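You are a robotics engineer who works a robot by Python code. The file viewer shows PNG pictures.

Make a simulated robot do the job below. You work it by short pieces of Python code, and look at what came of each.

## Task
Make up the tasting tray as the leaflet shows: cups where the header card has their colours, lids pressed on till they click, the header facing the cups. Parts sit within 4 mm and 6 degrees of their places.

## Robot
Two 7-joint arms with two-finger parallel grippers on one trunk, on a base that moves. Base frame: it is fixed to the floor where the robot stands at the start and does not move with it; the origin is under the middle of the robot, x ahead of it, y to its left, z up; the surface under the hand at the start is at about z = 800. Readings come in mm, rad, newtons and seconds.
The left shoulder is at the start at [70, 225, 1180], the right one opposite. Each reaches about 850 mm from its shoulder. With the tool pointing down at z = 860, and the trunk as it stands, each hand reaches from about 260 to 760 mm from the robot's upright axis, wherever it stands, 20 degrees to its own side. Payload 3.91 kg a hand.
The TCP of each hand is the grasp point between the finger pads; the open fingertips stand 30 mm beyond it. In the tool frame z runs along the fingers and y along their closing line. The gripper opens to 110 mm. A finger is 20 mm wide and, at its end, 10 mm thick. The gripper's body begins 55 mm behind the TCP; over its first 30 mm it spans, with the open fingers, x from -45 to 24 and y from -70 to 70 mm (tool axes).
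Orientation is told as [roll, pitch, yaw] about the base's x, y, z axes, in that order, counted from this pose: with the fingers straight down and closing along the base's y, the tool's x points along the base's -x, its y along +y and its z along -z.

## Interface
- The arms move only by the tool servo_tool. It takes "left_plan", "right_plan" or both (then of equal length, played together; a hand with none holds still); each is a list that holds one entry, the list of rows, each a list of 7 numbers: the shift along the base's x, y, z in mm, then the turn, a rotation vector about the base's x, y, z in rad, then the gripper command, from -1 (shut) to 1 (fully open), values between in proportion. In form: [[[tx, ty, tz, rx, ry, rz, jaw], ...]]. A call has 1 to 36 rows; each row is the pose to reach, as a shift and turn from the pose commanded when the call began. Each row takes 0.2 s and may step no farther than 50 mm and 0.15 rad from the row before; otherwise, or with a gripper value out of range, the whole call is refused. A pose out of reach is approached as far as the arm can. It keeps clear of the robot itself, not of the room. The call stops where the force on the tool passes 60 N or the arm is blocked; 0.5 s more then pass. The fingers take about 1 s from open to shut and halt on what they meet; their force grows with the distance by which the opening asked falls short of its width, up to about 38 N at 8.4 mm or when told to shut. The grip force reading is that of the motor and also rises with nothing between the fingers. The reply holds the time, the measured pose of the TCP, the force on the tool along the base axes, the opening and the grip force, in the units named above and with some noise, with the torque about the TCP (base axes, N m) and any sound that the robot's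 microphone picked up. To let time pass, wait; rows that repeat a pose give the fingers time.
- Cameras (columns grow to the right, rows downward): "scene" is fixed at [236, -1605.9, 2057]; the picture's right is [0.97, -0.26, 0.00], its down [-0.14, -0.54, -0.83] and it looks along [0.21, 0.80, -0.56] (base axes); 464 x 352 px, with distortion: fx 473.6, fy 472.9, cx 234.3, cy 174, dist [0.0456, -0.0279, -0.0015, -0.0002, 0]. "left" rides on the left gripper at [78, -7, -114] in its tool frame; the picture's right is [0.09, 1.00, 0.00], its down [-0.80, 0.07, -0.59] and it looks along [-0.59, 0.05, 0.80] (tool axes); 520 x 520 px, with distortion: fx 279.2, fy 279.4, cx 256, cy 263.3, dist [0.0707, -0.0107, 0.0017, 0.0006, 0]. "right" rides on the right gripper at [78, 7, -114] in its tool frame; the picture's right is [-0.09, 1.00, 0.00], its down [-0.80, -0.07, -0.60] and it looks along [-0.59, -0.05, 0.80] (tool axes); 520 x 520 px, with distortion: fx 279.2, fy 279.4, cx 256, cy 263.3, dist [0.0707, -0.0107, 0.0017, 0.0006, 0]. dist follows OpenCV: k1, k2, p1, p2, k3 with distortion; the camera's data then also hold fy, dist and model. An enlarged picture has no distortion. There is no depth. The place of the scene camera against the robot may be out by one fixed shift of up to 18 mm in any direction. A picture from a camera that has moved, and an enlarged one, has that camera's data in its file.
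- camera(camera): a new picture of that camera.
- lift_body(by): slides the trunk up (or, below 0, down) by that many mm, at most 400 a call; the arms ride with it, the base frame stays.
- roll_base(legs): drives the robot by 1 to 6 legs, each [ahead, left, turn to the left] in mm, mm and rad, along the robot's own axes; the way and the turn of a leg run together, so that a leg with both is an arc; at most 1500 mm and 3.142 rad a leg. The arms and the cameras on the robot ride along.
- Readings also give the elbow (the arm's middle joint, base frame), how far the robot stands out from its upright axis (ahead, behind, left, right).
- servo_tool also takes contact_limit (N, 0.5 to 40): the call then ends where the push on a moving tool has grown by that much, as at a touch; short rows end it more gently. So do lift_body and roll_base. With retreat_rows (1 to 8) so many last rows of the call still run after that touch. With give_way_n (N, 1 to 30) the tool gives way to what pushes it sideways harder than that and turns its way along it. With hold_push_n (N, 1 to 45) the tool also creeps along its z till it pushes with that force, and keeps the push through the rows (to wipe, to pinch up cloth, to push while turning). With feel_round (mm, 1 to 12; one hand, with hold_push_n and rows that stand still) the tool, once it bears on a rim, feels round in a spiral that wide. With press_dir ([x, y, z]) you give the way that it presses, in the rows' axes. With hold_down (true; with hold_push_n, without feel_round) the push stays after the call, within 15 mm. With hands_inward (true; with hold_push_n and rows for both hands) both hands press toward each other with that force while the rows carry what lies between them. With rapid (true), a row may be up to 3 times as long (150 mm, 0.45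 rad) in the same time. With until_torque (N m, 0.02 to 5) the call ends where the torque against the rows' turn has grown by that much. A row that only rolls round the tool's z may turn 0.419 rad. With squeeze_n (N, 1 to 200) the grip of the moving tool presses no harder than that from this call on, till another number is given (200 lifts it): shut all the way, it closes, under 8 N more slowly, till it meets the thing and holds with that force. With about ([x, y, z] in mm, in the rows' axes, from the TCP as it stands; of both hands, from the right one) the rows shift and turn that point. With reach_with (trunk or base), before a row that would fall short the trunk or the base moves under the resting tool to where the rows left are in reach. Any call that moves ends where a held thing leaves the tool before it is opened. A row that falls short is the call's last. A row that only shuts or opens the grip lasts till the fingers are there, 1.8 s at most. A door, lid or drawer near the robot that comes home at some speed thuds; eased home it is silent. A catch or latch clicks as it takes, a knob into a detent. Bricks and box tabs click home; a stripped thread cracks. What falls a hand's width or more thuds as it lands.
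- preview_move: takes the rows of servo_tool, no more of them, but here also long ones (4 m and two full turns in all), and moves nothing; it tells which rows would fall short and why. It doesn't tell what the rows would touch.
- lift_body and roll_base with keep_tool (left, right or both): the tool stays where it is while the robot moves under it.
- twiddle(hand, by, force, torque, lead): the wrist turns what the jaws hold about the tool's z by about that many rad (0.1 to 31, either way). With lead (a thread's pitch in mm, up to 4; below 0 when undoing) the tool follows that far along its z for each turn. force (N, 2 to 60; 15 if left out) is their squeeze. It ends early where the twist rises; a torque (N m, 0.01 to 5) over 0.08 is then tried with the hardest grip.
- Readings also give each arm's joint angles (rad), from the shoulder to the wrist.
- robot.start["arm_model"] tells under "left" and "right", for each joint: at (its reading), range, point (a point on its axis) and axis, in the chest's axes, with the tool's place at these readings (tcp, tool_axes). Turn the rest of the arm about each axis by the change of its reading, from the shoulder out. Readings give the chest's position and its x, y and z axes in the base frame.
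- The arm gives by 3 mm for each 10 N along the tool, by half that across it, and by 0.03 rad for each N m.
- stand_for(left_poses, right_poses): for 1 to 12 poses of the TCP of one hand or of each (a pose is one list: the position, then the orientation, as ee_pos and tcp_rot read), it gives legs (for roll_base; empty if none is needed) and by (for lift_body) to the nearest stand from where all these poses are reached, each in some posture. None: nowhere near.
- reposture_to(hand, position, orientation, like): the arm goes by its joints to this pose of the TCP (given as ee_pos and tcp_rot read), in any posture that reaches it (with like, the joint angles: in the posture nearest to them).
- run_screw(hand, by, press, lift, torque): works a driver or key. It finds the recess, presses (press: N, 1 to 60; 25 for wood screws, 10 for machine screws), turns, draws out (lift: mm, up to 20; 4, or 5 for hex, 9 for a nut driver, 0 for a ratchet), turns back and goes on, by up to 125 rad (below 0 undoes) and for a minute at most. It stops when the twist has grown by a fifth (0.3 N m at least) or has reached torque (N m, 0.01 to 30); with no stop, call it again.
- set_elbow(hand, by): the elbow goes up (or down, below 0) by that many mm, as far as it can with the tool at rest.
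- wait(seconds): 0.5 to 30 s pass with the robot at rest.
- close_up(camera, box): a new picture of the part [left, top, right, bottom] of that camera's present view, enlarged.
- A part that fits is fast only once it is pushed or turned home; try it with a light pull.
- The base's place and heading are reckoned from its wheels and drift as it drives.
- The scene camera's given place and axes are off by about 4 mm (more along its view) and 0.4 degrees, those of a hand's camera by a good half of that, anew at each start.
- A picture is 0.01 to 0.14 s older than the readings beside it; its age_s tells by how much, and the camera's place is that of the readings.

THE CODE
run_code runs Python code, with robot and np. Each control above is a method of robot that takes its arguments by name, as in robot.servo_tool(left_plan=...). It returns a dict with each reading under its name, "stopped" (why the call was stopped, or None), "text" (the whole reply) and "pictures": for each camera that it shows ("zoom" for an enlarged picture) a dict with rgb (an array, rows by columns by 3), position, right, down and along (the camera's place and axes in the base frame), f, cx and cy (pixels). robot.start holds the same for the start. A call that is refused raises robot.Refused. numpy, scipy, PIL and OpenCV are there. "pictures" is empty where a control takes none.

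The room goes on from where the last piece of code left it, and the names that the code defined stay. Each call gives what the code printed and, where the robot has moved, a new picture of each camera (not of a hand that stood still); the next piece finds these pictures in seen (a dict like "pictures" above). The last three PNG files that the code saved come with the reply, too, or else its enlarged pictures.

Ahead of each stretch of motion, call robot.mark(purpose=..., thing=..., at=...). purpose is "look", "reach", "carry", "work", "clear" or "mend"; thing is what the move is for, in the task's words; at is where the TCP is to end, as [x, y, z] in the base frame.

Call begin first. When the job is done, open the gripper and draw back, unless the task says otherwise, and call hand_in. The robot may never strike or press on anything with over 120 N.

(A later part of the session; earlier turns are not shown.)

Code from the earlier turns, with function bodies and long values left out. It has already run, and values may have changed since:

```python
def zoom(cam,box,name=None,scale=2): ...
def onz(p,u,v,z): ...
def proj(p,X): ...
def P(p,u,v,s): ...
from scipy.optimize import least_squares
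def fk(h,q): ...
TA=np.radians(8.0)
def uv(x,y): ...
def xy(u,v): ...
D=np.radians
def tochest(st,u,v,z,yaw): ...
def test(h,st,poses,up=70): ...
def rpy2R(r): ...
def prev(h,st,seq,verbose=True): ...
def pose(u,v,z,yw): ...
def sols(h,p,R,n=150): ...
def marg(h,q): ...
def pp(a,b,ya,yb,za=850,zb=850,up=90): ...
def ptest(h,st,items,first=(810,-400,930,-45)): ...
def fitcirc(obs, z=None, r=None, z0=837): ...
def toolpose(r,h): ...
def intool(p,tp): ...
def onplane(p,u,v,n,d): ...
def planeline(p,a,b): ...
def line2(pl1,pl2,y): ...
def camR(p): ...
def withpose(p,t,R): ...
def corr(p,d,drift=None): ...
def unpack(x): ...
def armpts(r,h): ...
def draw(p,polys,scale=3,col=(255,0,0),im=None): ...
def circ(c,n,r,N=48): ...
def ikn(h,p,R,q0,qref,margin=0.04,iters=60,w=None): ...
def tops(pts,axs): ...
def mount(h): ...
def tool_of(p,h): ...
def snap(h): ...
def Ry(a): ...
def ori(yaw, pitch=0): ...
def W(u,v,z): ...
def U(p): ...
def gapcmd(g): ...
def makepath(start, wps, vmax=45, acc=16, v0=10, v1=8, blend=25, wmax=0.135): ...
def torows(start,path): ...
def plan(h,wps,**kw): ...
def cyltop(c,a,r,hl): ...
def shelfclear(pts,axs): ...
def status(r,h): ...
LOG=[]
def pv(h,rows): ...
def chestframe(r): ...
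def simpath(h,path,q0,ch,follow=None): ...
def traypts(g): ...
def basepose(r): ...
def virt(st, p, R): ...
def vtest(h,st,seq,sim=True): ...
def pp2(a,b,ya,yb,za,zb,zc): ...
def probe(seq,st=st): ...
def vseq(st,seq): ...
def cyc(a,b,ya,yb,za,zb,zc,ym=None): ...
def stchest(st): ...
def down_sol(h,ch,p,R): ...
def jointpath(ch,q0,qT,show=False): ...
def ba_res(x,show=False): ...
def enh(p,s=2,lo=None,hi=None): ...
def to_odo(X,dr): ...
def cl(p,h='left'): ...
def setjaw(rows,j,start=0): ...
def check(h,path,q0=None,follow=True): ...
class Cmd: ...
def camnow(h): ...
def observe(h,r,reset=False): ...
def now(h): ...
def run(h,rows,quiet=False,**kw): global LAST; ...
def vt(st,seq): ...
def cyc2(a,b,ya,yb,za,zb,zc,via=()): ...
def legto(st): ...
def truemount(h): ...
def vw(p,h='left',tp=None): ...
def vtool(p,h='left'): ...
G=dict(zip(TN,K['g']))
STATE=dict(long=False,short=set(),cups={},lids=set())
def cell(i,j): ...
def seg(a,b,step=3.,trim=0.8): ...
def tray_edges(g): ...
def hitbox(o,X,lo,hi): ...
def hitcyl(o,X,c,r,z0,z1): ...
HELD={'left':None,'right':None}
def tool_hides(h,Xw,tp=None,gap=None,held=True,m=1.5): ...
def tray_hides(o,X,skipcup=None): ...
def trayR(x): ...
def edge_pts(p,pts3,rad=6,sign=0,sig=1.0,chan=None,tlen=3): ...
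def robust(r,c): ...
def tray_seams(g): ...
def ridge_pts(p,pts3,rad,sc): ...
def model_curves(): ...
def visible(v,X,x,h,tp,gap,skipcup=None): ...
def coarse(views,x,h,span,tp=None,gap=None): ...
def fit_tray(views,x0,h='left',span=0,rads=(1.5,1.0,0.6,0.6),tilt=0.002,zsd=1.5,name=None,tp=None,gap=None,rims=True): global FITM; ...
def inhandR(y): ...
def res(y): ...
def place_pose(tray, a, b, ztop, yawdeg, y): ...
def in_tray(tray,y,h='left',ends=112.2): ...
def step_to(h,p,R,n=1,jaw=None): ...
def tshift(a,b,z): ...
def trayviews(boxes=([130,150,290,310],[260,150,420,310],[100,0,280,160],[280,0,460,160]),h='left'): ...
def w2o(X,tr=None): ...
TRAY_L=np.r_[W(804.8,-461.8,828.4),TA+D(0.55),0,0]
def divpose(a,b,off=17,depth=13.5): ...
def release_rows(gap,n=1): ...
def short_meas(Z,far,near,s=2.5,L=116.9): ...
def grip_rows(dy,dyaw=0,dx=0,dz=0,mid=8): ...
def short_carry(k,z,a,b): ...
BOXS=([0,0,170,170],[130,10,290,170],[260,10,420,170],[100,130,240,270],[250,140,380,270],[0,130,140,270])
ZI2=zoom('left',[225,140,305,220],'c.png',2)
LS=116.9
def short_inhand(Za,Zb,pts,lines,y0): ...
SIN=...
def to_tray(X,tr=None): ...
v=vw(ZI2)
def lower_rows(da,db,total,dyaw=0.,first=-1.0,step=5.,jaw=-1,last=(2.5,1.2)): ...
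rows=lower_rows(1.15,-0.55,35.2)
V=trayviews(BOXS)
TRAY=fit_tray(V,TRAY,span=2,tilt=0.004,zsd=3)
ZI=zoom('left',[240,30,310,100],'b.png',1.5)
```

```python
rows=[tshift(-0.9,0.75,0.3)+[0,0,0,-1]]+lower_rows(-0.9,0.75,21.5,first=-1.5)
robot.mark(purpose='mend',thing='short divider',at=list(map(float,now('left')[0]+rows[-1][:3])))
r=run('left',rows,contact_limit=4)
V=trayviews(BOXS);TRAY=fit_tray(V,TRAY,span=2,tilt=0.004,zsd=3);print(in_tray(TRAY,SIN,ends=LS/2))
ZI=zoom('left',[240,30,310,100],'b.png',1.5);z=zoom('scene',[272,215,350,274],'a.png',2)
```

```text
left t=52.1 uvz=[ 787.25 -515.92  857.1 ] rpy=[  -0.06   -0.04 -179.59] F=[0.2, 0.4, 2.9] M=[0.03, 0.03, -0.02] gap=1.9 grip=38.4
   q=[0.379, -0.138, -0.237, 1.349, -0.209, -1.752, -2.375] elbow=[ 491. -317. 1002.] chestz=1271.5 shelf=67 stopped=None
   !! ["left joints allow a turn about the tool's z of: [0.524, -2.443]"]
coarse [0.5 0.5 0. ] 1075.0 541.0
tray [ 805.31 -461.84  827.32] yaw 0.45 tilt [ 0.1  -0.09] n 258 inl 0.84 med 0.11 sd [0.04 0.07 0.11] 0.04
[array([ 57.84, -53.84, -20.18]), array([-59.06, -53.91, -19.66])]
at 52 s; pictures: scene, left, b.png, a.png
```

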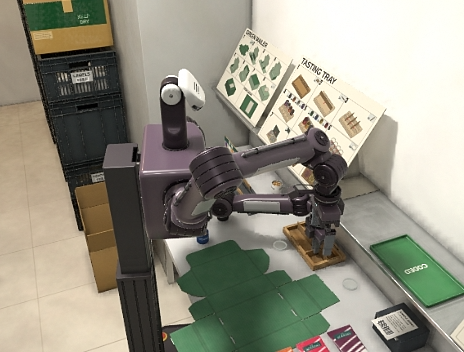

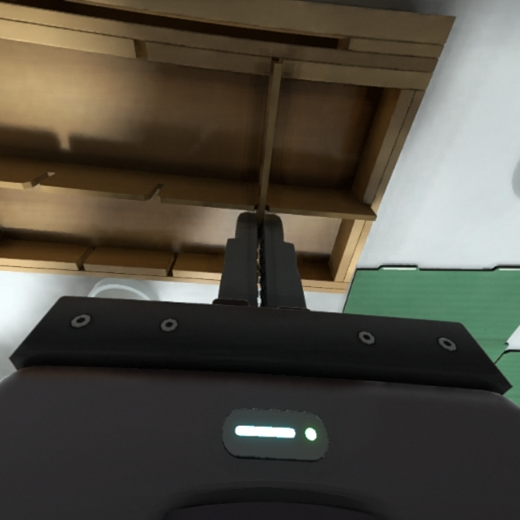

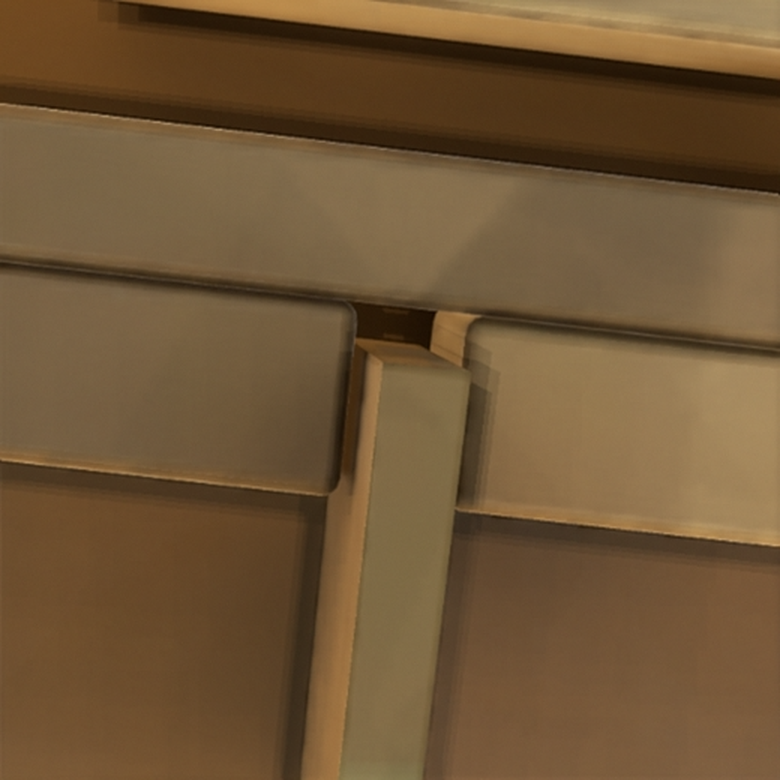

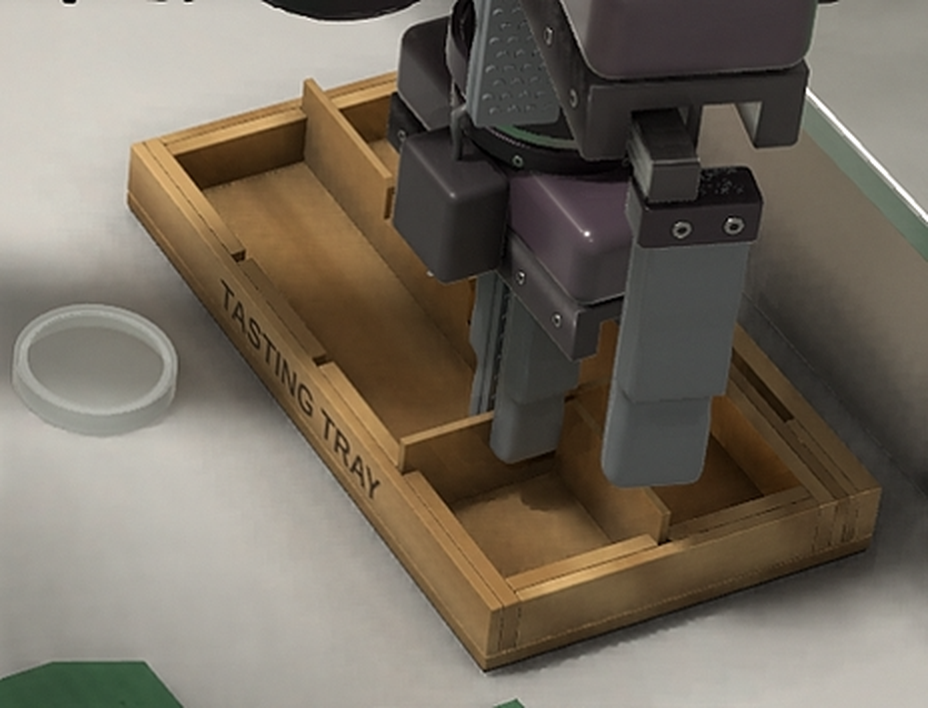

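```python
STATE['short'].add(-1);HELD['left']=None
TRAY180=np.r_[W(805.1,-462.1,828.0),TA+D(0.58),0,0]
def fetch_short(a,b):
    pg,Rg=divpose(a,b);p0,R0_=now('left')
    rows,path=plan('left',[(p0+[0,0,24],R0_),(W(735,-420,884),ori(-160)),(W(680,-290,884),ori(-125)),(W(680,min(U(pg)[1]-45,-120),884),ori(-95)),(pg+[0,0,24],Rg),(pg,Rg)],blend=14,v1=6,acc=14)
    setjaw(rows,gapcmd(18));check('left',path)
    if pv('left',rows):
        robot.mark(purpose='clear',thing='short divider',at=list(map(float,p0+[0,0,24])))
        run('left',release_rows(18),quiet=True)
        robot.mark(purpose='reach',thing='short divider',at=list(map(float,pg)))
        return run('left',rows)
r=fetch_short('aR','aL')
ZG=zoom('left',[170,0,370,330],'a.png',2.5)
```

```text
sim ok True J6 -1.92 -1.77 J5 -0.21 0.25 shelf 43 end q [-0.13 -0.03  0.68  1.94  0.25 -1.83 -2.21]
17 rows: every row is in reach
left t=57.2 uvz=[674.94 -73.49 852.5 ] rpy=[ -0.04   0.03 -89.81] F=[-0.7, 0.2, -0.5] M=[-0.01, 0.0, -0.03] gap=18.2 grip=0.1
   q=[-0.131, -0.031, 0.695, 1.943, 0.236, -1.829, -2.204] elbow=[ 358. -226.  972.] chestz=1271.7 shelf=75 stopped=None
   !! ["left joints allow a turn about the tool's z of: [1.396, -1.571]"]
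at 57 s; pictures: scene, left, a.png
```

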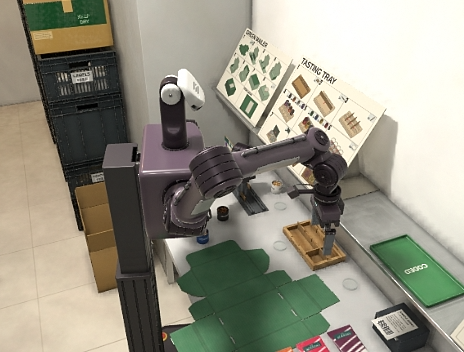

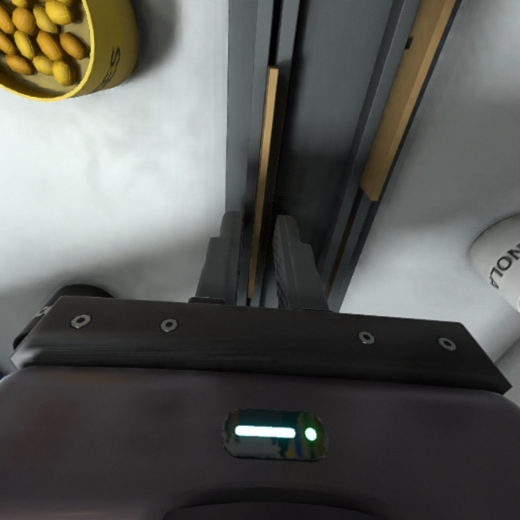

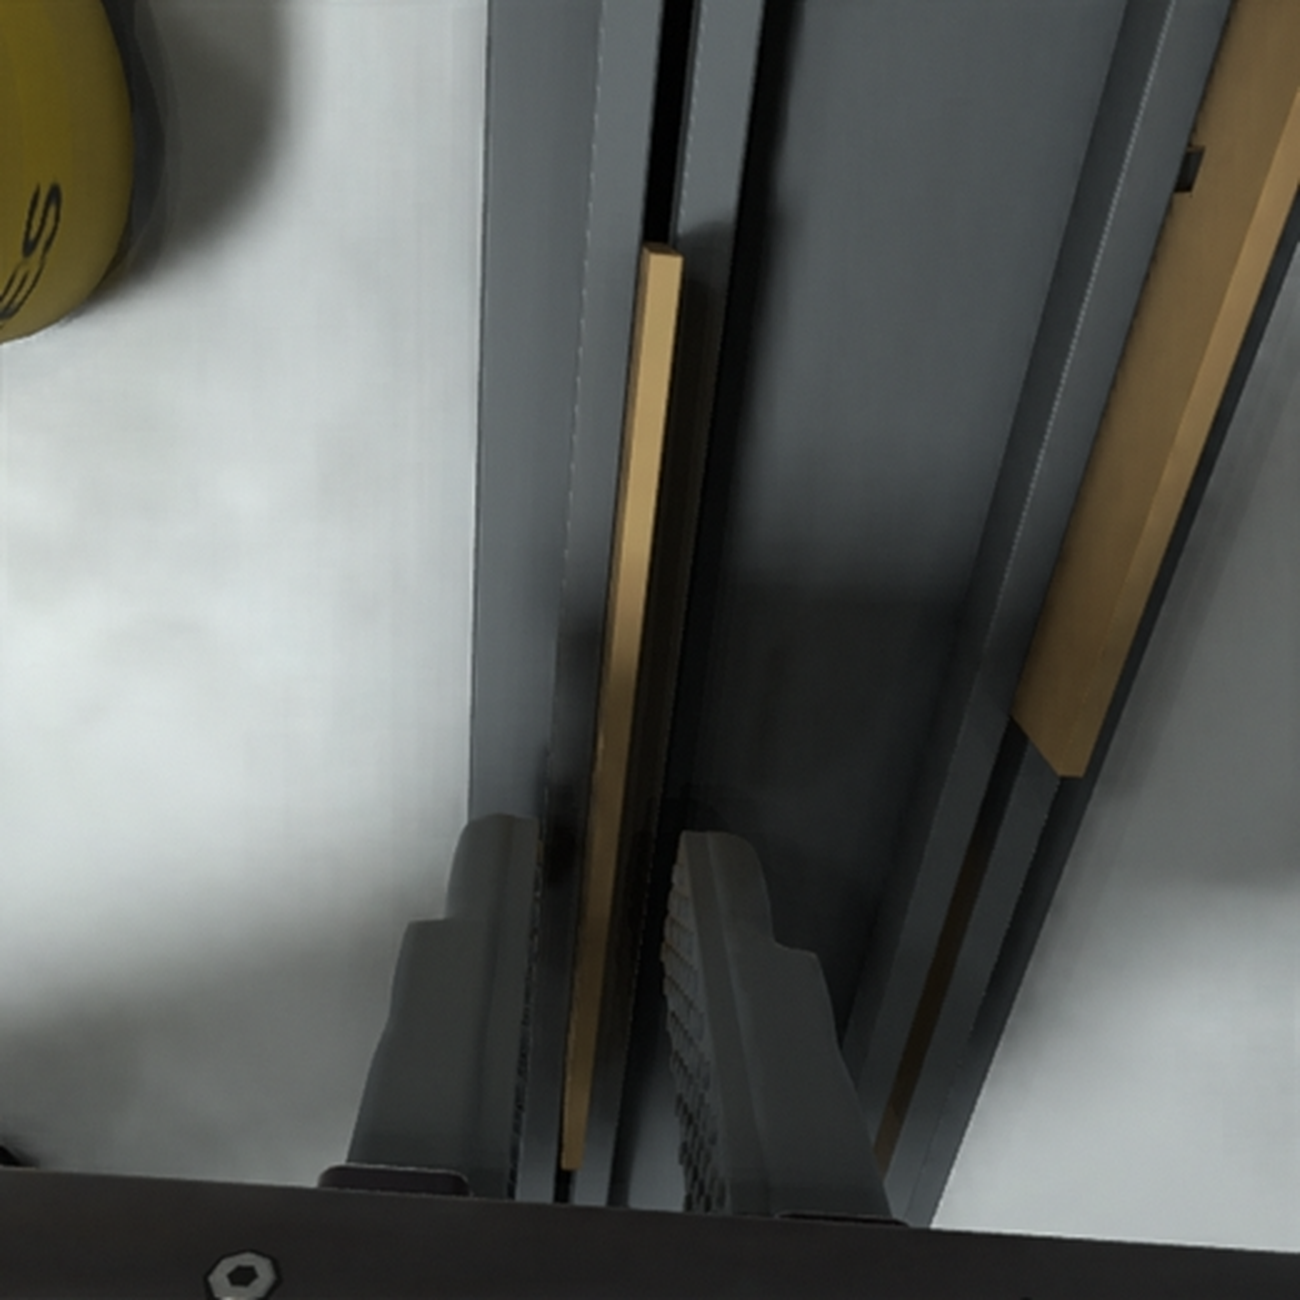

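```python
def take_short(k,far,near):
    global SIN
    z,a,b=short_meas(ZG,far,near)
    y0=b[1]+(a[1]-b[1])*(0-b[0])/(a[0]-b[0]);SIN=np.array([a[0]-LS/2+0.3,-0.06,z,0,0,-0.0013])
    ph,Rh=place_pose(TRAY180,0,k*G['p'],G['hd']+11.8+2.5,-180,SIN);print(y0,SIN,U(ph))
    r=run('left',grip_rows(y0+0.1),quiet=True);print(r['left_finger_gap'],r['left_grip_force'],r['left_force'])
    HELD['left']=('box',(SIN[0]-59,-1.5,z),(SIN[0]+59,1.5,z+32))
    p0,R0_=now('left');up=p0+[0,0,36]
    rows,path=plan('left',[(up,R0_),(W(min(U(up)[0],700),U(up)[1]-60,896),ori(-98)),(W(685,-200,896),ori(-120)),(W(690,-300,896),ori(-150)),(ph+W(-25,15,4),ori(-179)),(ph+[0,0,3],Rh),(ph,Rh)],blend=12,v0=8,v1=4,acc=13)
    check('left',path)
    if pv('left',rows) and r['left_finger_gap']>1:
        robot.mark(purpose='carry',thing='short divider',at=list(map(float,ph-[0,0,34])))
        return run('left',rows)
r=take_short(1,[(649,251),(683,254)],[(563,1168),(582,1170)])
BOXS2=([100,10,260,170],[260,10,420,170],[360,30,520,190],[130,140,250,270],[270,140,400,290],[380,160,520,300])
V=trayviews(BOXS2);TRAY=fit_tray(V,TRAY180,span=3,tilt=0.004,zsd=3);print(in_tray(TRAY,SIN,ends=LS/2))
ZI=zoom('left',[240,30,310,100],'b.png',2);ZI2=zoom('left',[225,140,305,220],'c.png',2)
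```

```text
top z 16.40 far [74.99 -1.72 16.4 ] near [-41.91  -0.95  16.4 ] yaw -0.0066
-1.2252135135247983 [16.84 -0.06 16.4   0.    0.   -0.  ] [ 787.72 -408.39  890.5 ]
2.4 38.4 [0.5, 0.6, 1.7]
sim ok True J6 -1.95 -1.85 J5 -0.21 0.23 shelf 32 end q [ 0.26 -0.08 -0.04  1.62 -0.21 -1.89 -2.59]
18 rows: every row is in reach
left t=62.8 uvz=[ 787.81 -408.46  890.52] rpy=[  -0.01    0.02 -179.46] F=[-0.1, -0.3, 0.8] M=[0.01, 0.0, 0.0] gap=2.0 grip=37.8
   q=[0.25, -0.084, -0.026, 1.637, -0.241, -1.894, -2.573] elbow=[ 463. -287.  986.] chestz=1273.0 shelf=37 stopped=None
   !! ["left joints allow a turn about the tool's z of: [0.524, -2.269]"]
coarse [-1.  2.  0.] 1916.0 895.0
tray [ 804.47 -459.87  827.67] yaw 0.36 tilt [-0.01  0.13] n 492 inl 0.84 med 0.09 sd [0.03 0.05 0.09] 0.03
[array([58.94, 51.9 , 14.8 ]), array([-57.96,  51.39,  14.49])]
at 63 s; pictures: scene, left, b.png, c.png
```

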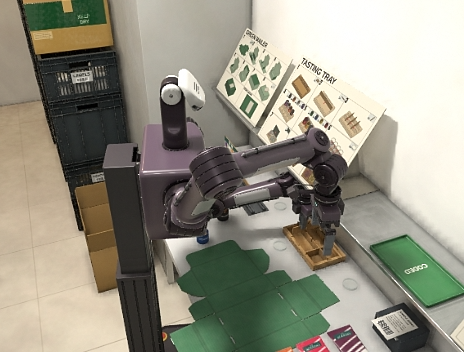

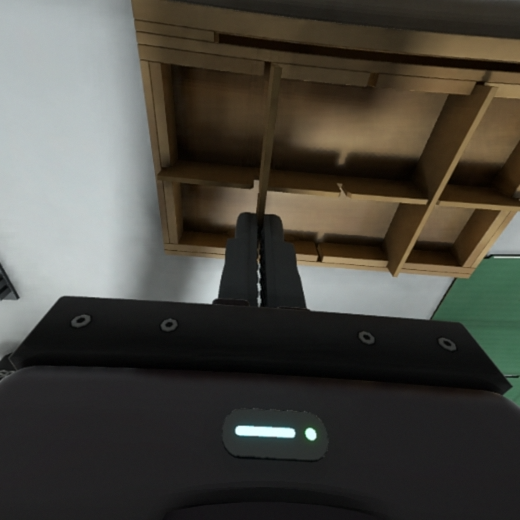

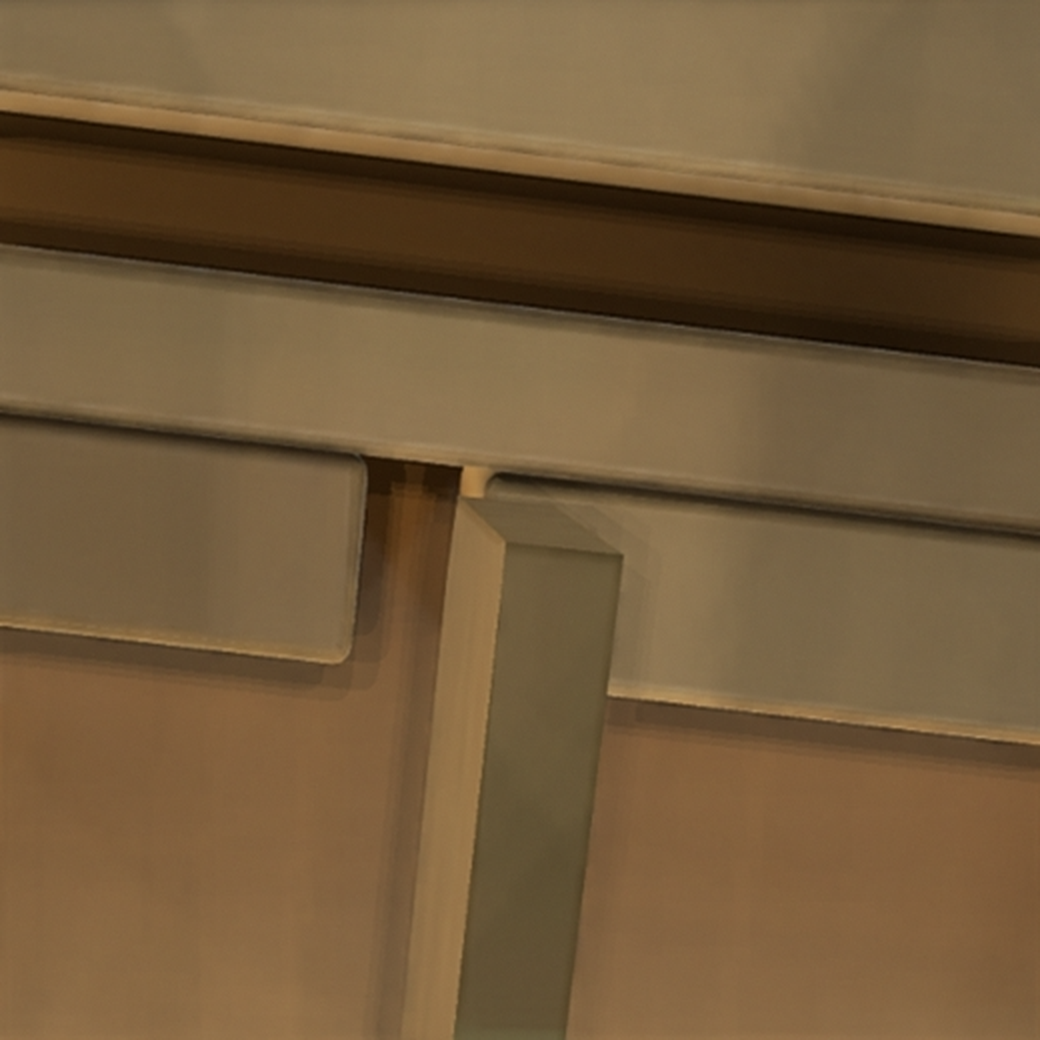

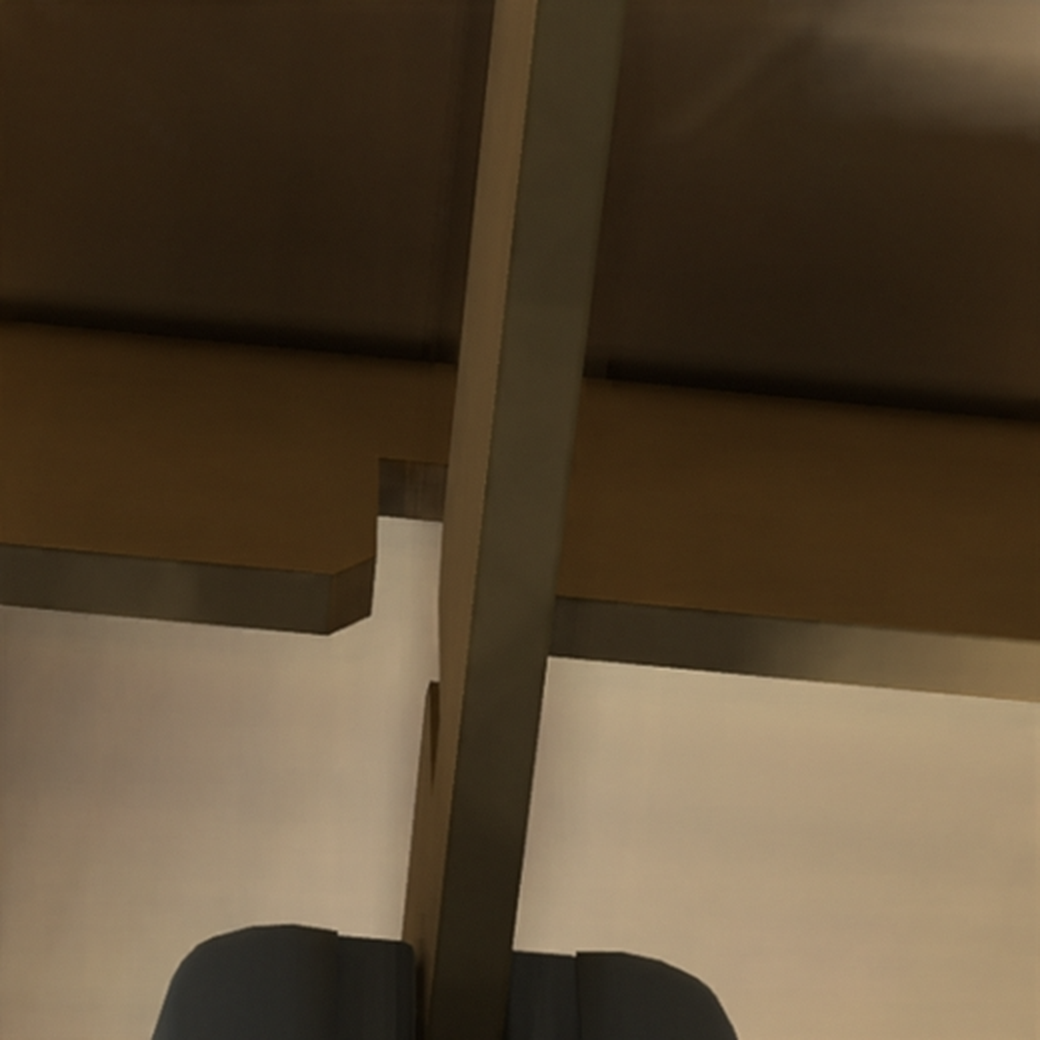

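```python
SIN=short_inhand(ZI,ZI2,[(505,544),(623,554),(458,497)],[(0,(1,0),[(565,1040)]),(0,(-1,0),[(454,1040)]),(0,(-1,1),[(402,1040)]),(1,(1,0),[(628,0),(512,950)]),(1,(-1,0),[(539,0),(438,950)]),(1,(-1,1),[(496,0),(402,940)])],SIN)
v=vw(ZI2);print('long notch',[to_tray(onz(*P(v,*q,2),TRAY[2]+11.8)) for q in ((332,574),(328,634))])
def short_err(k,a0=0.):
    e=in_tray(TRAY,SIN,ends=LS/2);c=(e[0]+e[1])/2;yaw=(e[0][1]-e[1][1])/LS
    print('ends',e,'yaw %.4f'%yaw);return a0-c[0],k*G['p']-c[1],min(e[0][2],e[1][2]),-yaw
da,db,zz,dyaw=short_err(1)
rows=[tshift(da,db+dyaw*-SIN[0],z)+[0,0,float(dyaw),-1] for z in (-0.8,-4,-8.5,-(zz-2.5),-(zz-1.5))]
r=run('left',rows,contact_limit=4)
V=trayviews(BOXS2);TRAY=fit_tray(V,TRAY,span=2,tilt=0.004,zsd=3);print(short_err(1))
```

```text
in hand [16.81 -0.09 16.42] [-0.22 -0.96 -1.39] res 0.9
long notch [array([ 1.11, 57.93, 11.79]), array([-1.77, 57.88, 11.78])]
ends [array([58.88, 51.92, 14.72]), array([-58.02,  51.41,  14.52])] yaw 0.0044
left t=64.1 uvz=[ 787.41 -406.02  877.74] rpy=[  -0.01    0.04 -179.63] F=[-0.4, 0.2, 0.6] M=[-0.01, 0.0, 0.02] gap=2.0 grip=38.5
   q=[0.236, -0.077, -0.021, 1.618, -0.248, -1.859, -2.573] elbow=[ 459. -284.  985.] chestz=1273.1 shelf=49 stopped=None
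   !! ["left joints allow a turn about the tool's z of: [0.698, -2.269]"]
coarse [ 0. -1.  0.] 1830.0 964.0
tray [ 804.42 -460.88  828.53] yaw 0.19 tilt [0.   0.07] n 447 inl 0.86 med 0.07 sd [0.03 0.05 0.09] 0.03
ends [array([58.44, 55.32,  1.05]), array([-58.46,  54.79,   0.93])] yaw 0.0045
(np.float64(0.011777019244263442), np.float64(-1.1325265227347643), np.float64(0.9326274767802583), np.float64(-0.004495665150579072))
at 64 s; pictures: scene, left, 887_zoom.png, 888_zoom.png, 889_zoom.png
```

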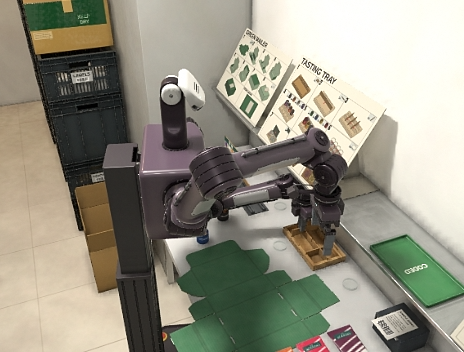

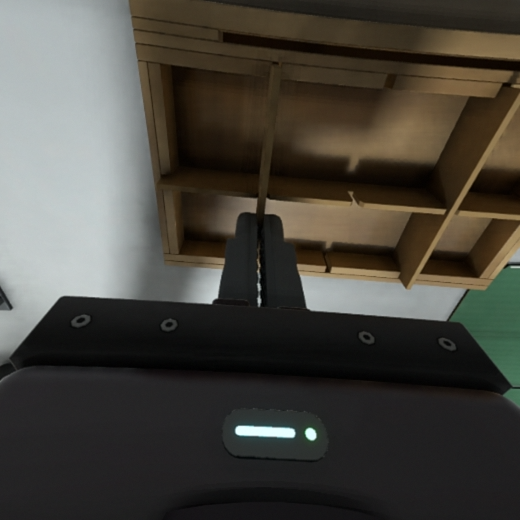

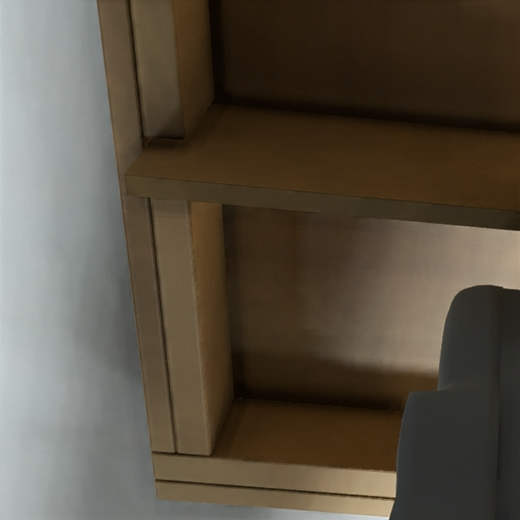

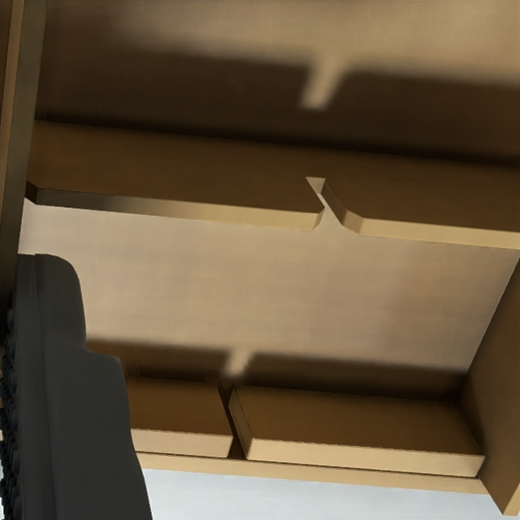

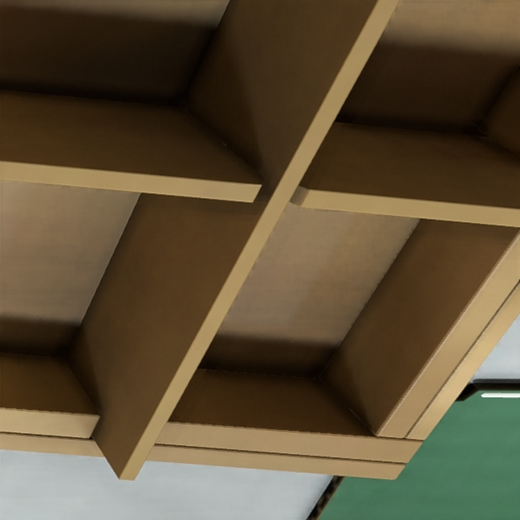

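```python
def ease_rows(da,db,gap,total,dyaw=0.,jaw=-1):
    rows=[tshift(da*f,db*f,-z)+[0,0,float(dyaw),jaw] for f,z in ((0.45,gap*0.7),(0.75,gap+0.6),(1.0,gap+1.4))]
    z0=gap+1.4
    for z in list(np.linspace(z0,total-3.7,max(2,int(np.ceil((total-3.7-z0)/5))+1))[1:])+[total-1.2,total]: rows.append(tshift(da*0.85,db*0.85,-z)+[0,0,float(dyaw),jaw])
    return rows
da,db,zz,dyaw=short_err(1)
rows=ease_rows(da,db,zz,zz+21.0,dyaw*0.7)
r=run('left',rows,contact_limit=5)
V=trayviews(BOXS2);TRAY=fit_tray(V,TRAY,span=2,tilt=0.004,zsd=3);print(short_err(1))
z=zoom('scene',[272,215,350,274],'a.png',2)
```

```text
ends [array([58.44, 55.32,  1.05]), array([-58.46,  54.79,   0.93])] yaw 0.0045
left t=65.5 uvz=[ 787.38 -407.44  877.36] rpy=[  -0.11    0.12 -179.87] F=[-0.5, -0.3, -0.8] M=[0.0, -0.01, 0.01] gap=2.0 grip=38.2
   q=[0.236, -0.077, -0.023, 1.618, -0.253, -1.861, -2.574] elbow=[ 460. -285.  985.] chestz=1273.0 shelf=50 stopped=stopped in row 5 (left hand): the force on the tool changed by as much as was asked; the commanded pose now lies on the row's line, as far along as the tool got
   !! ["left joints allow a turn about the tool's z of: [0.698, -2.269]", "stopped in row 5 (left hand): the force on the tool changed by as much as was asked; the commanded pose now lies on the row's line, as far along as the tool got"]
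coarse [0. 0. 0.] 1819.0 960.0
tray [ 804.76 -460.88  828.28] yaw 0.46 tilt [ 0.05 -0.02] n 459 inl 0.84 med 0.08 sd [0.03 0.05 0.09] 0.03
ends [array([58.39, 53.39,  0.89]), array([-58.51,  53.91,   0.82])] yaw -0.0044
(np.float64(0.0640222897025815), np.float64(0.2762768541671008), np.float64(0.8166072810948171), np.float64(0.004420560518831014))
at 66 s; pictures: scene, a.png
```

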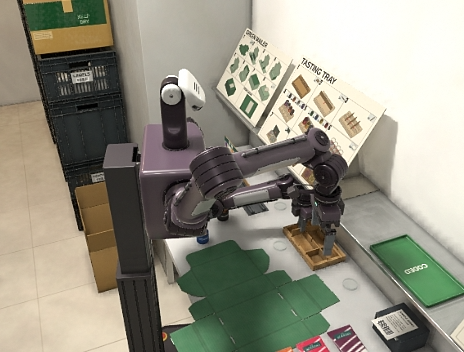

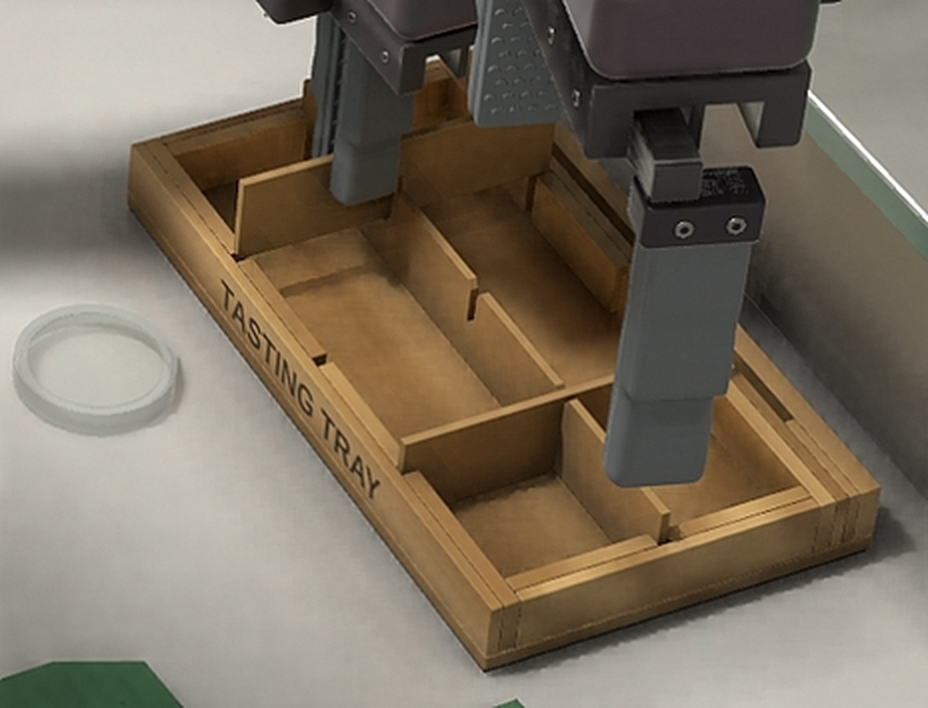

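```python
V=trayviews(BOXS2);TRAY=fit_tray(V,TRAY,tilt=0.004,zsd=3);print(short_err(1))
ZI=zoom('left',[240,30,310,100],'b.png',2);ZI2=zoom('left',[225,160,305,240],'c.png',2)
z=zoom('scene',[284,218,320,245],'a.png',2)
for k in LOG[-8:]:
    x,R,_,_=fk('left',k[3]);print(np.array(k[3]),x,U(k[1][0]),U(k[2][0]))
```

```text
tray [ 804.76 -460.88  828.27] yaw 0.46 tilt [ 0.05 -0.02] n 459 inl 0.84 med 0.08 sd [0.03 0.05 0.09] 0.03
ends [array([58.39, 53.39,  0.9 ]), array([-58.51,  53.91,   0.82])] yaw -0.0044
(np.float64(0.06378589665485279), np.float64(0.27521461544272796), np.float64(0.8179805089048514), np.float64(0.004425354052387023))
[ 0.39 -0.15 -0.23  1.38 -0.2  -1.8  -2.38] [ 536.3    69.93 -390.97] [ 787.86 -516.68  877.6 ] [ 789.06 -517.91  878.01]
[ 0.38 -0.14 -0.24  1.35 -0.21 -1.75 -2.38] [ 534.63   70.76 -411.6 ] [ 787.43 -515.41  857.2 ] [ 786.47 -515.16  858.58]
[ 0.38 -0.14 -0.24  1.35 -0.21 -1.75 -2.38] [ 534.87   71.93 -412.13] [ 787.69 -515.74  855.6 ] [ 787.79 -516.1   856.72]
[-0.13 -0.03  0.69  1.94  0.24 -1.83 -2.2 ] [ 305.1   464.22 -418.12] [674.92 -72.94 853.4 ] [675.55 -71.88 853.2 ]
[-0.13 -0.04  0.7   1.95  0.24 -1.82 -2.21] [ 304.04  463.51 -418.08] [674.01 -73.62 854.2 ] [674.87 -72.91 854.35]
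[ 0.25 -0.08 -0.03  1.64 -0.24 -1.89 -2.57] [ 506.36  173.22 -378.46] [ 787.83 -408.42  890.8 ] [ 788.72 -409.18  890.45]
[ 0.24 -0.08 -0.02  1.62 -0.25 -1.86 -2.57] [ 505.57  175.92 -391.64] [ 786.76 -406.65  877.3 ] [ 788.21 -406.34  878.36]
[ 0.24 -0.08 -0.02  1.62 -0.25 -1.86 -2.57] [ 505.14  175.25 -391.6 ] [ 787.2  -408.53  877.5 ] [ 787.56 -406.34  877.21]
at 66 s; pictures: b.png, c.png, a.png
```

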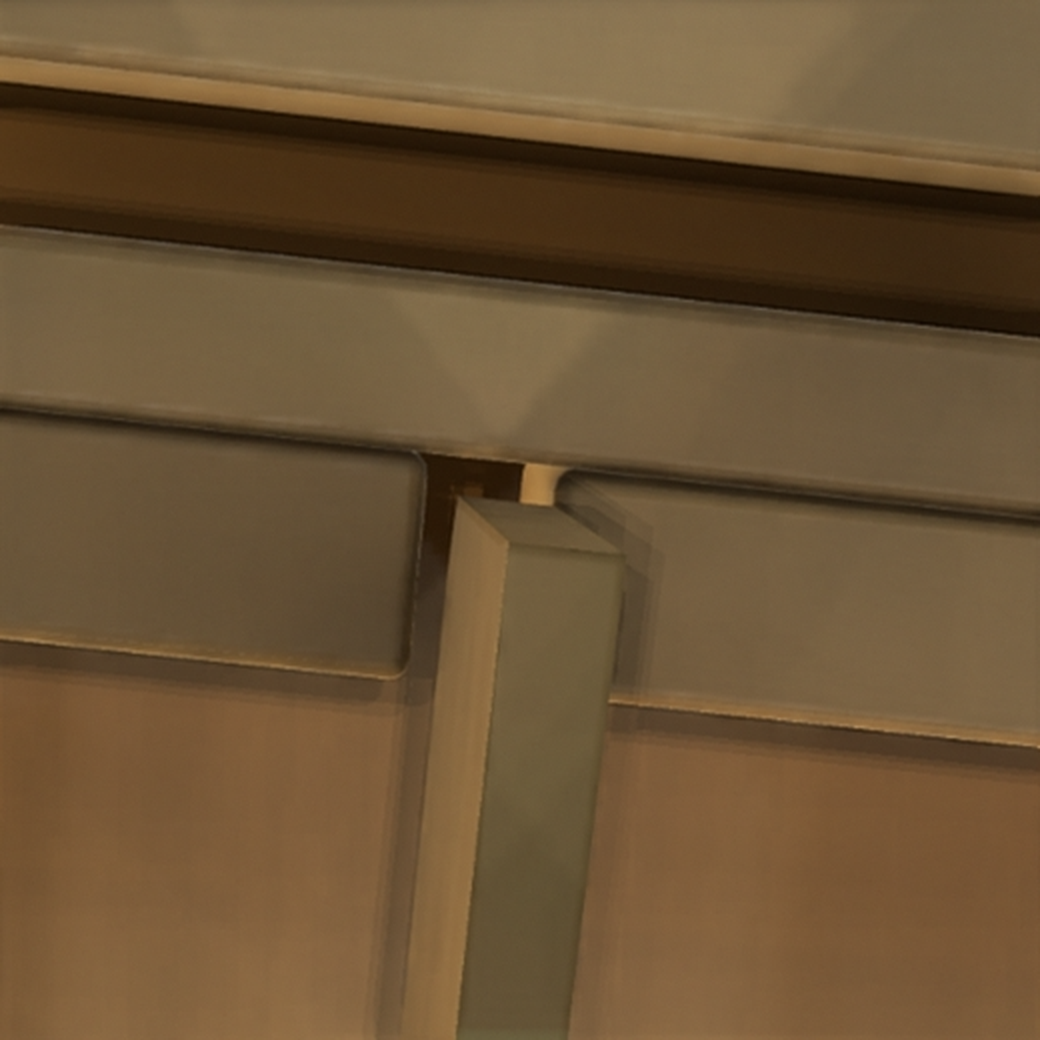

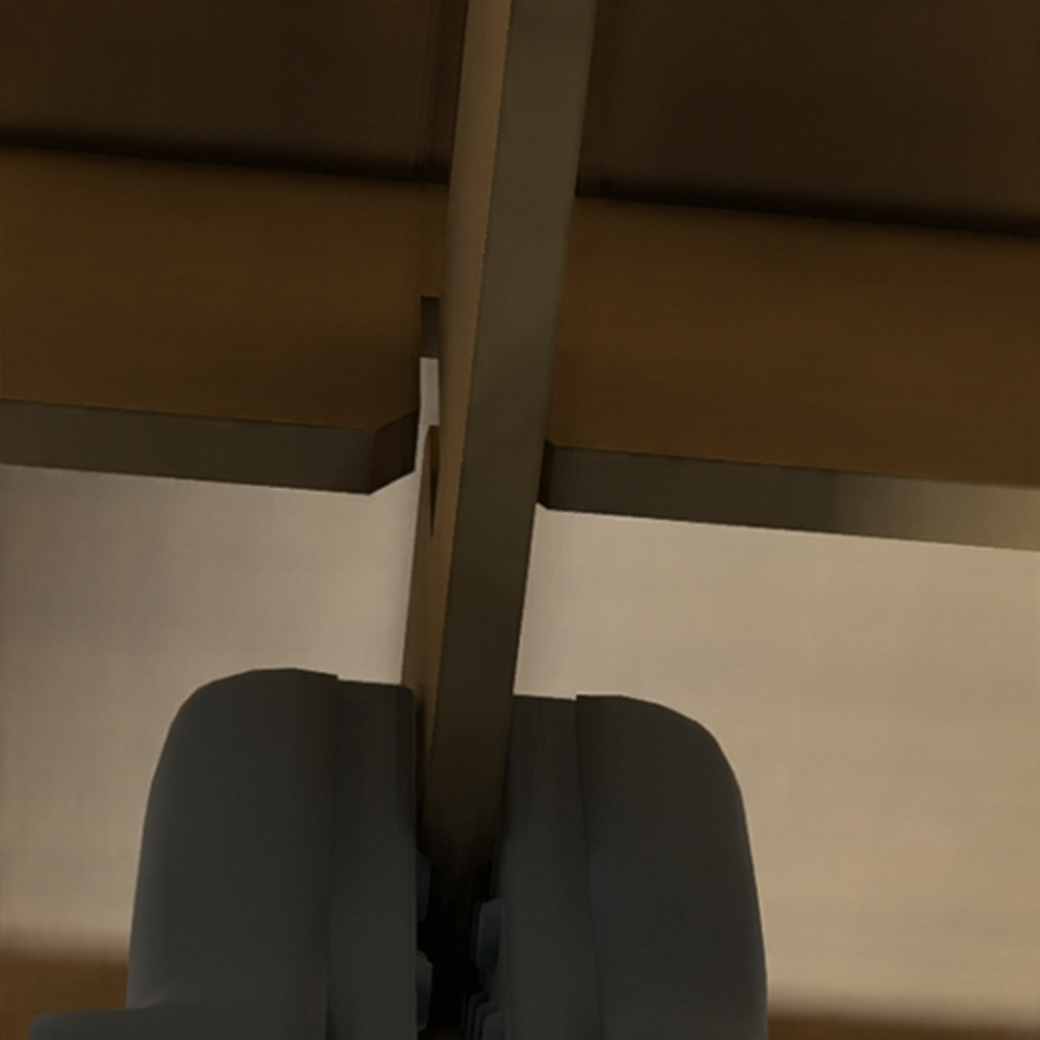

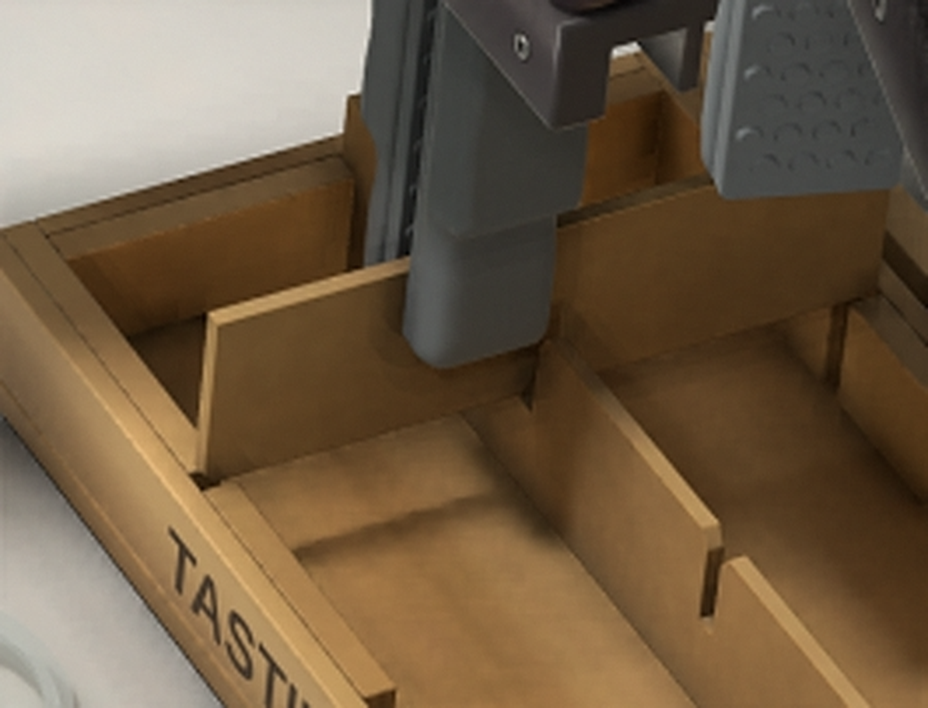

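```python
robot.mark(purpose='work',thing='short divider',at=list(map(float,now('left')[0]-[0,0,21])))
r=robot.servo_tool(left_plan=[[[0,0,0,0,0,0,-1]]*2],hold_push_n=6,feel_round=1.5);LAST=r;observe('left',r,True);status(r,'left')
V=trayviews(BOXS2);TRAY=fit_tray(V,TRAY,span=3,tilt=0.004,zsd=3);print(short_err(1))
ZI=zoom('left',[240,30,310,100],'b.png',1.5);z=zoom('scene',[272,215,350,274],'a.png',2)
```

```text
left t=84.2 uvz=[ 789.53 -407.55  856.27] rpy=[  -0.25    0.01 -179.21] F=[-0.9, 2.9, 7.7] M=[0.07, -0.01, -0.22] gap=2.0 grip=38.3
   q=[0.234, -0.073, -0.016, 1.562, -0.309, -1.806, -2.513] elbow=[ 460. -281.  984.] chestz=1273.6 shelf=71 stopped=None
   !! ["left joints allow a turn about the tool's z of: [0.873, -2.443]", 'the left tool went since the first touch: [1.1, -0.7, -0.1]']
   mean force [-0.02, 0.25, 5.43]
coarse [1. 0. 0.] 1113.0 469.0
tray [ 805.77 -460.68  827.23] yaw 0.31 tilt [ 0.05 -0.03] n 312 inl 0.80 med 0.09 sd [0.04 0.07 0.09] 0.03
ends [array([ 59.27,  54.2 , -19.3 ]), array([-57.62,  53.06, -19.14])] yaw 0.0098
(np.float64(-0.8238372511185794), np.float64(0.2912905035703375), np.float64(-19.30393804957171), np.float64(-0.009763674903785343))
at 84 s; pictures: scene, left, b.png, a.png
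```

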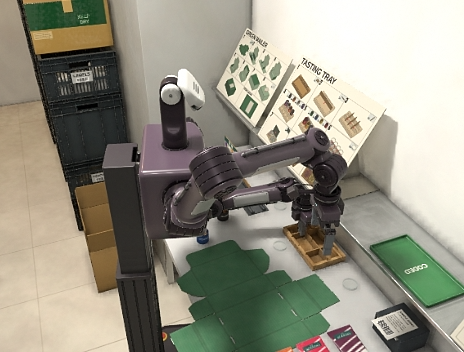

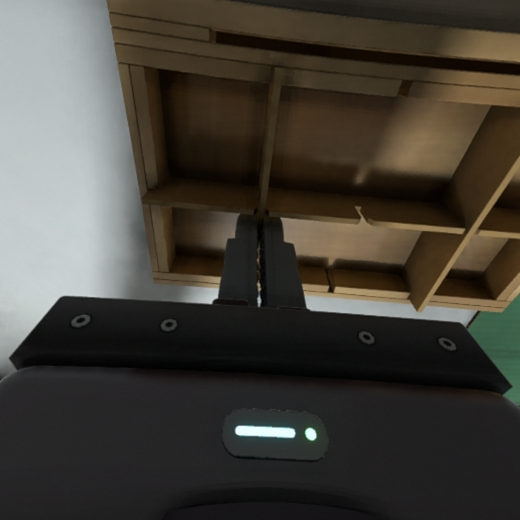

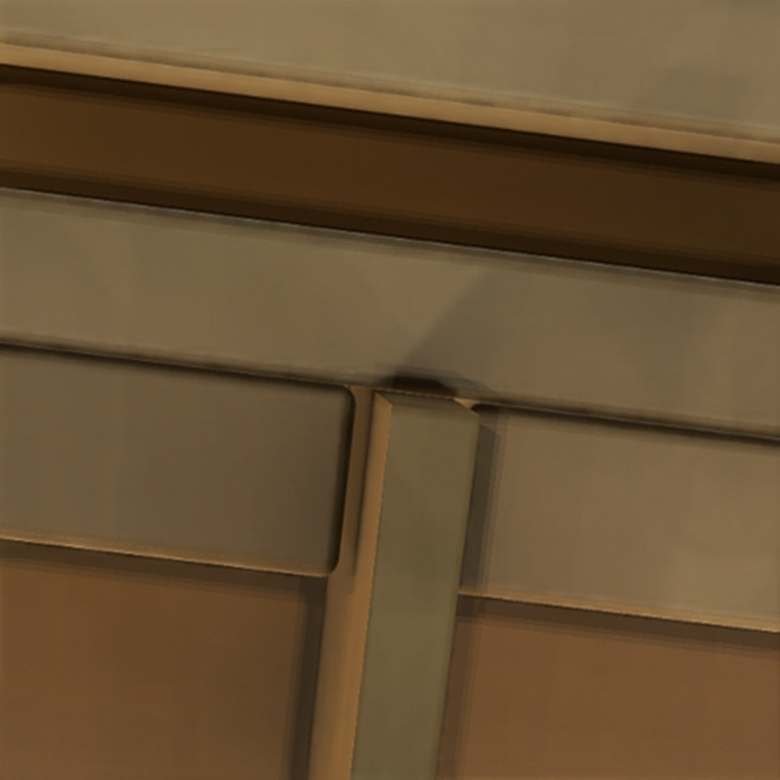

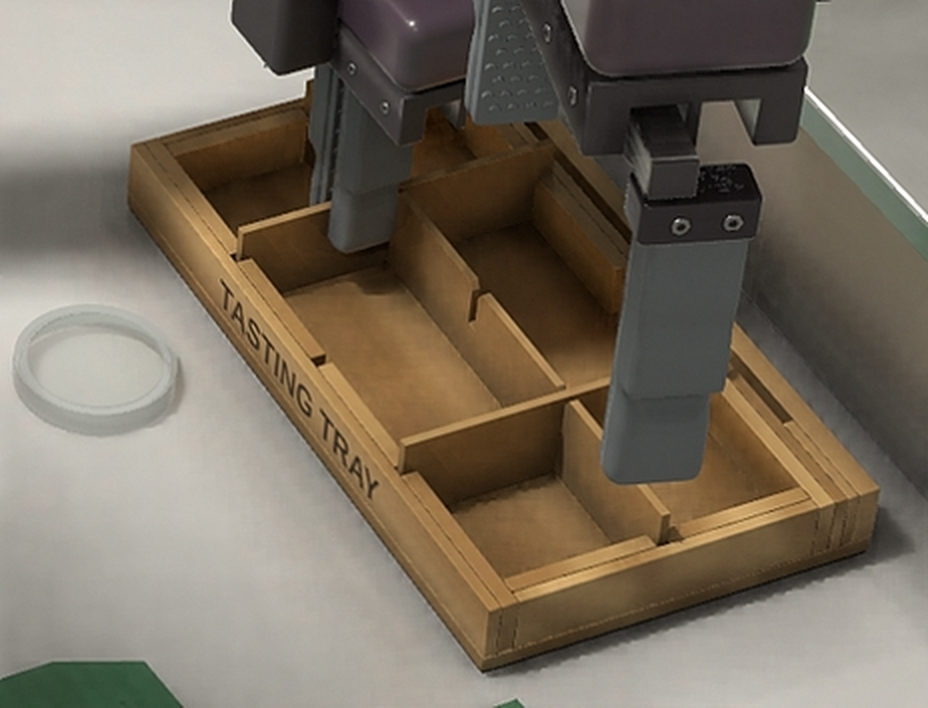

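```python
STATE['short'].add(1);HELD['left']=None
r=fetch_short('bR','bL')
ZG=zoom('left',[170,0,370,330],'a.png',2.5)
```

```text
sim ok True J6 -1.91 -1.8 J5 -0.31 0.17 shelf 43 end q [ 0.08  0.14  0.81  1.64  0.16 -1.8  -2.25]
19 rows: every row is in reach
left t=90.4 uvz=[727.98  -4.25 852.59] rpy=[  0.05  -0.01 -89.98] F=[0.2, -0.2, 0.9] M=[0.01, 0.05, -0.03] gap=18.0 grip=0.1
   q=[0.077, 0.112, 0.84, 1.67, 0.101, -1.798, -2.239] elbow=[ 430. -199.  979.] chestz=1272.7 shelf=74 stopped=None
   !! ["left joints allow a turn about the tool's z of: [1.745, -1.745]"]
at 90 s; pictures: scene, left, a.png
```

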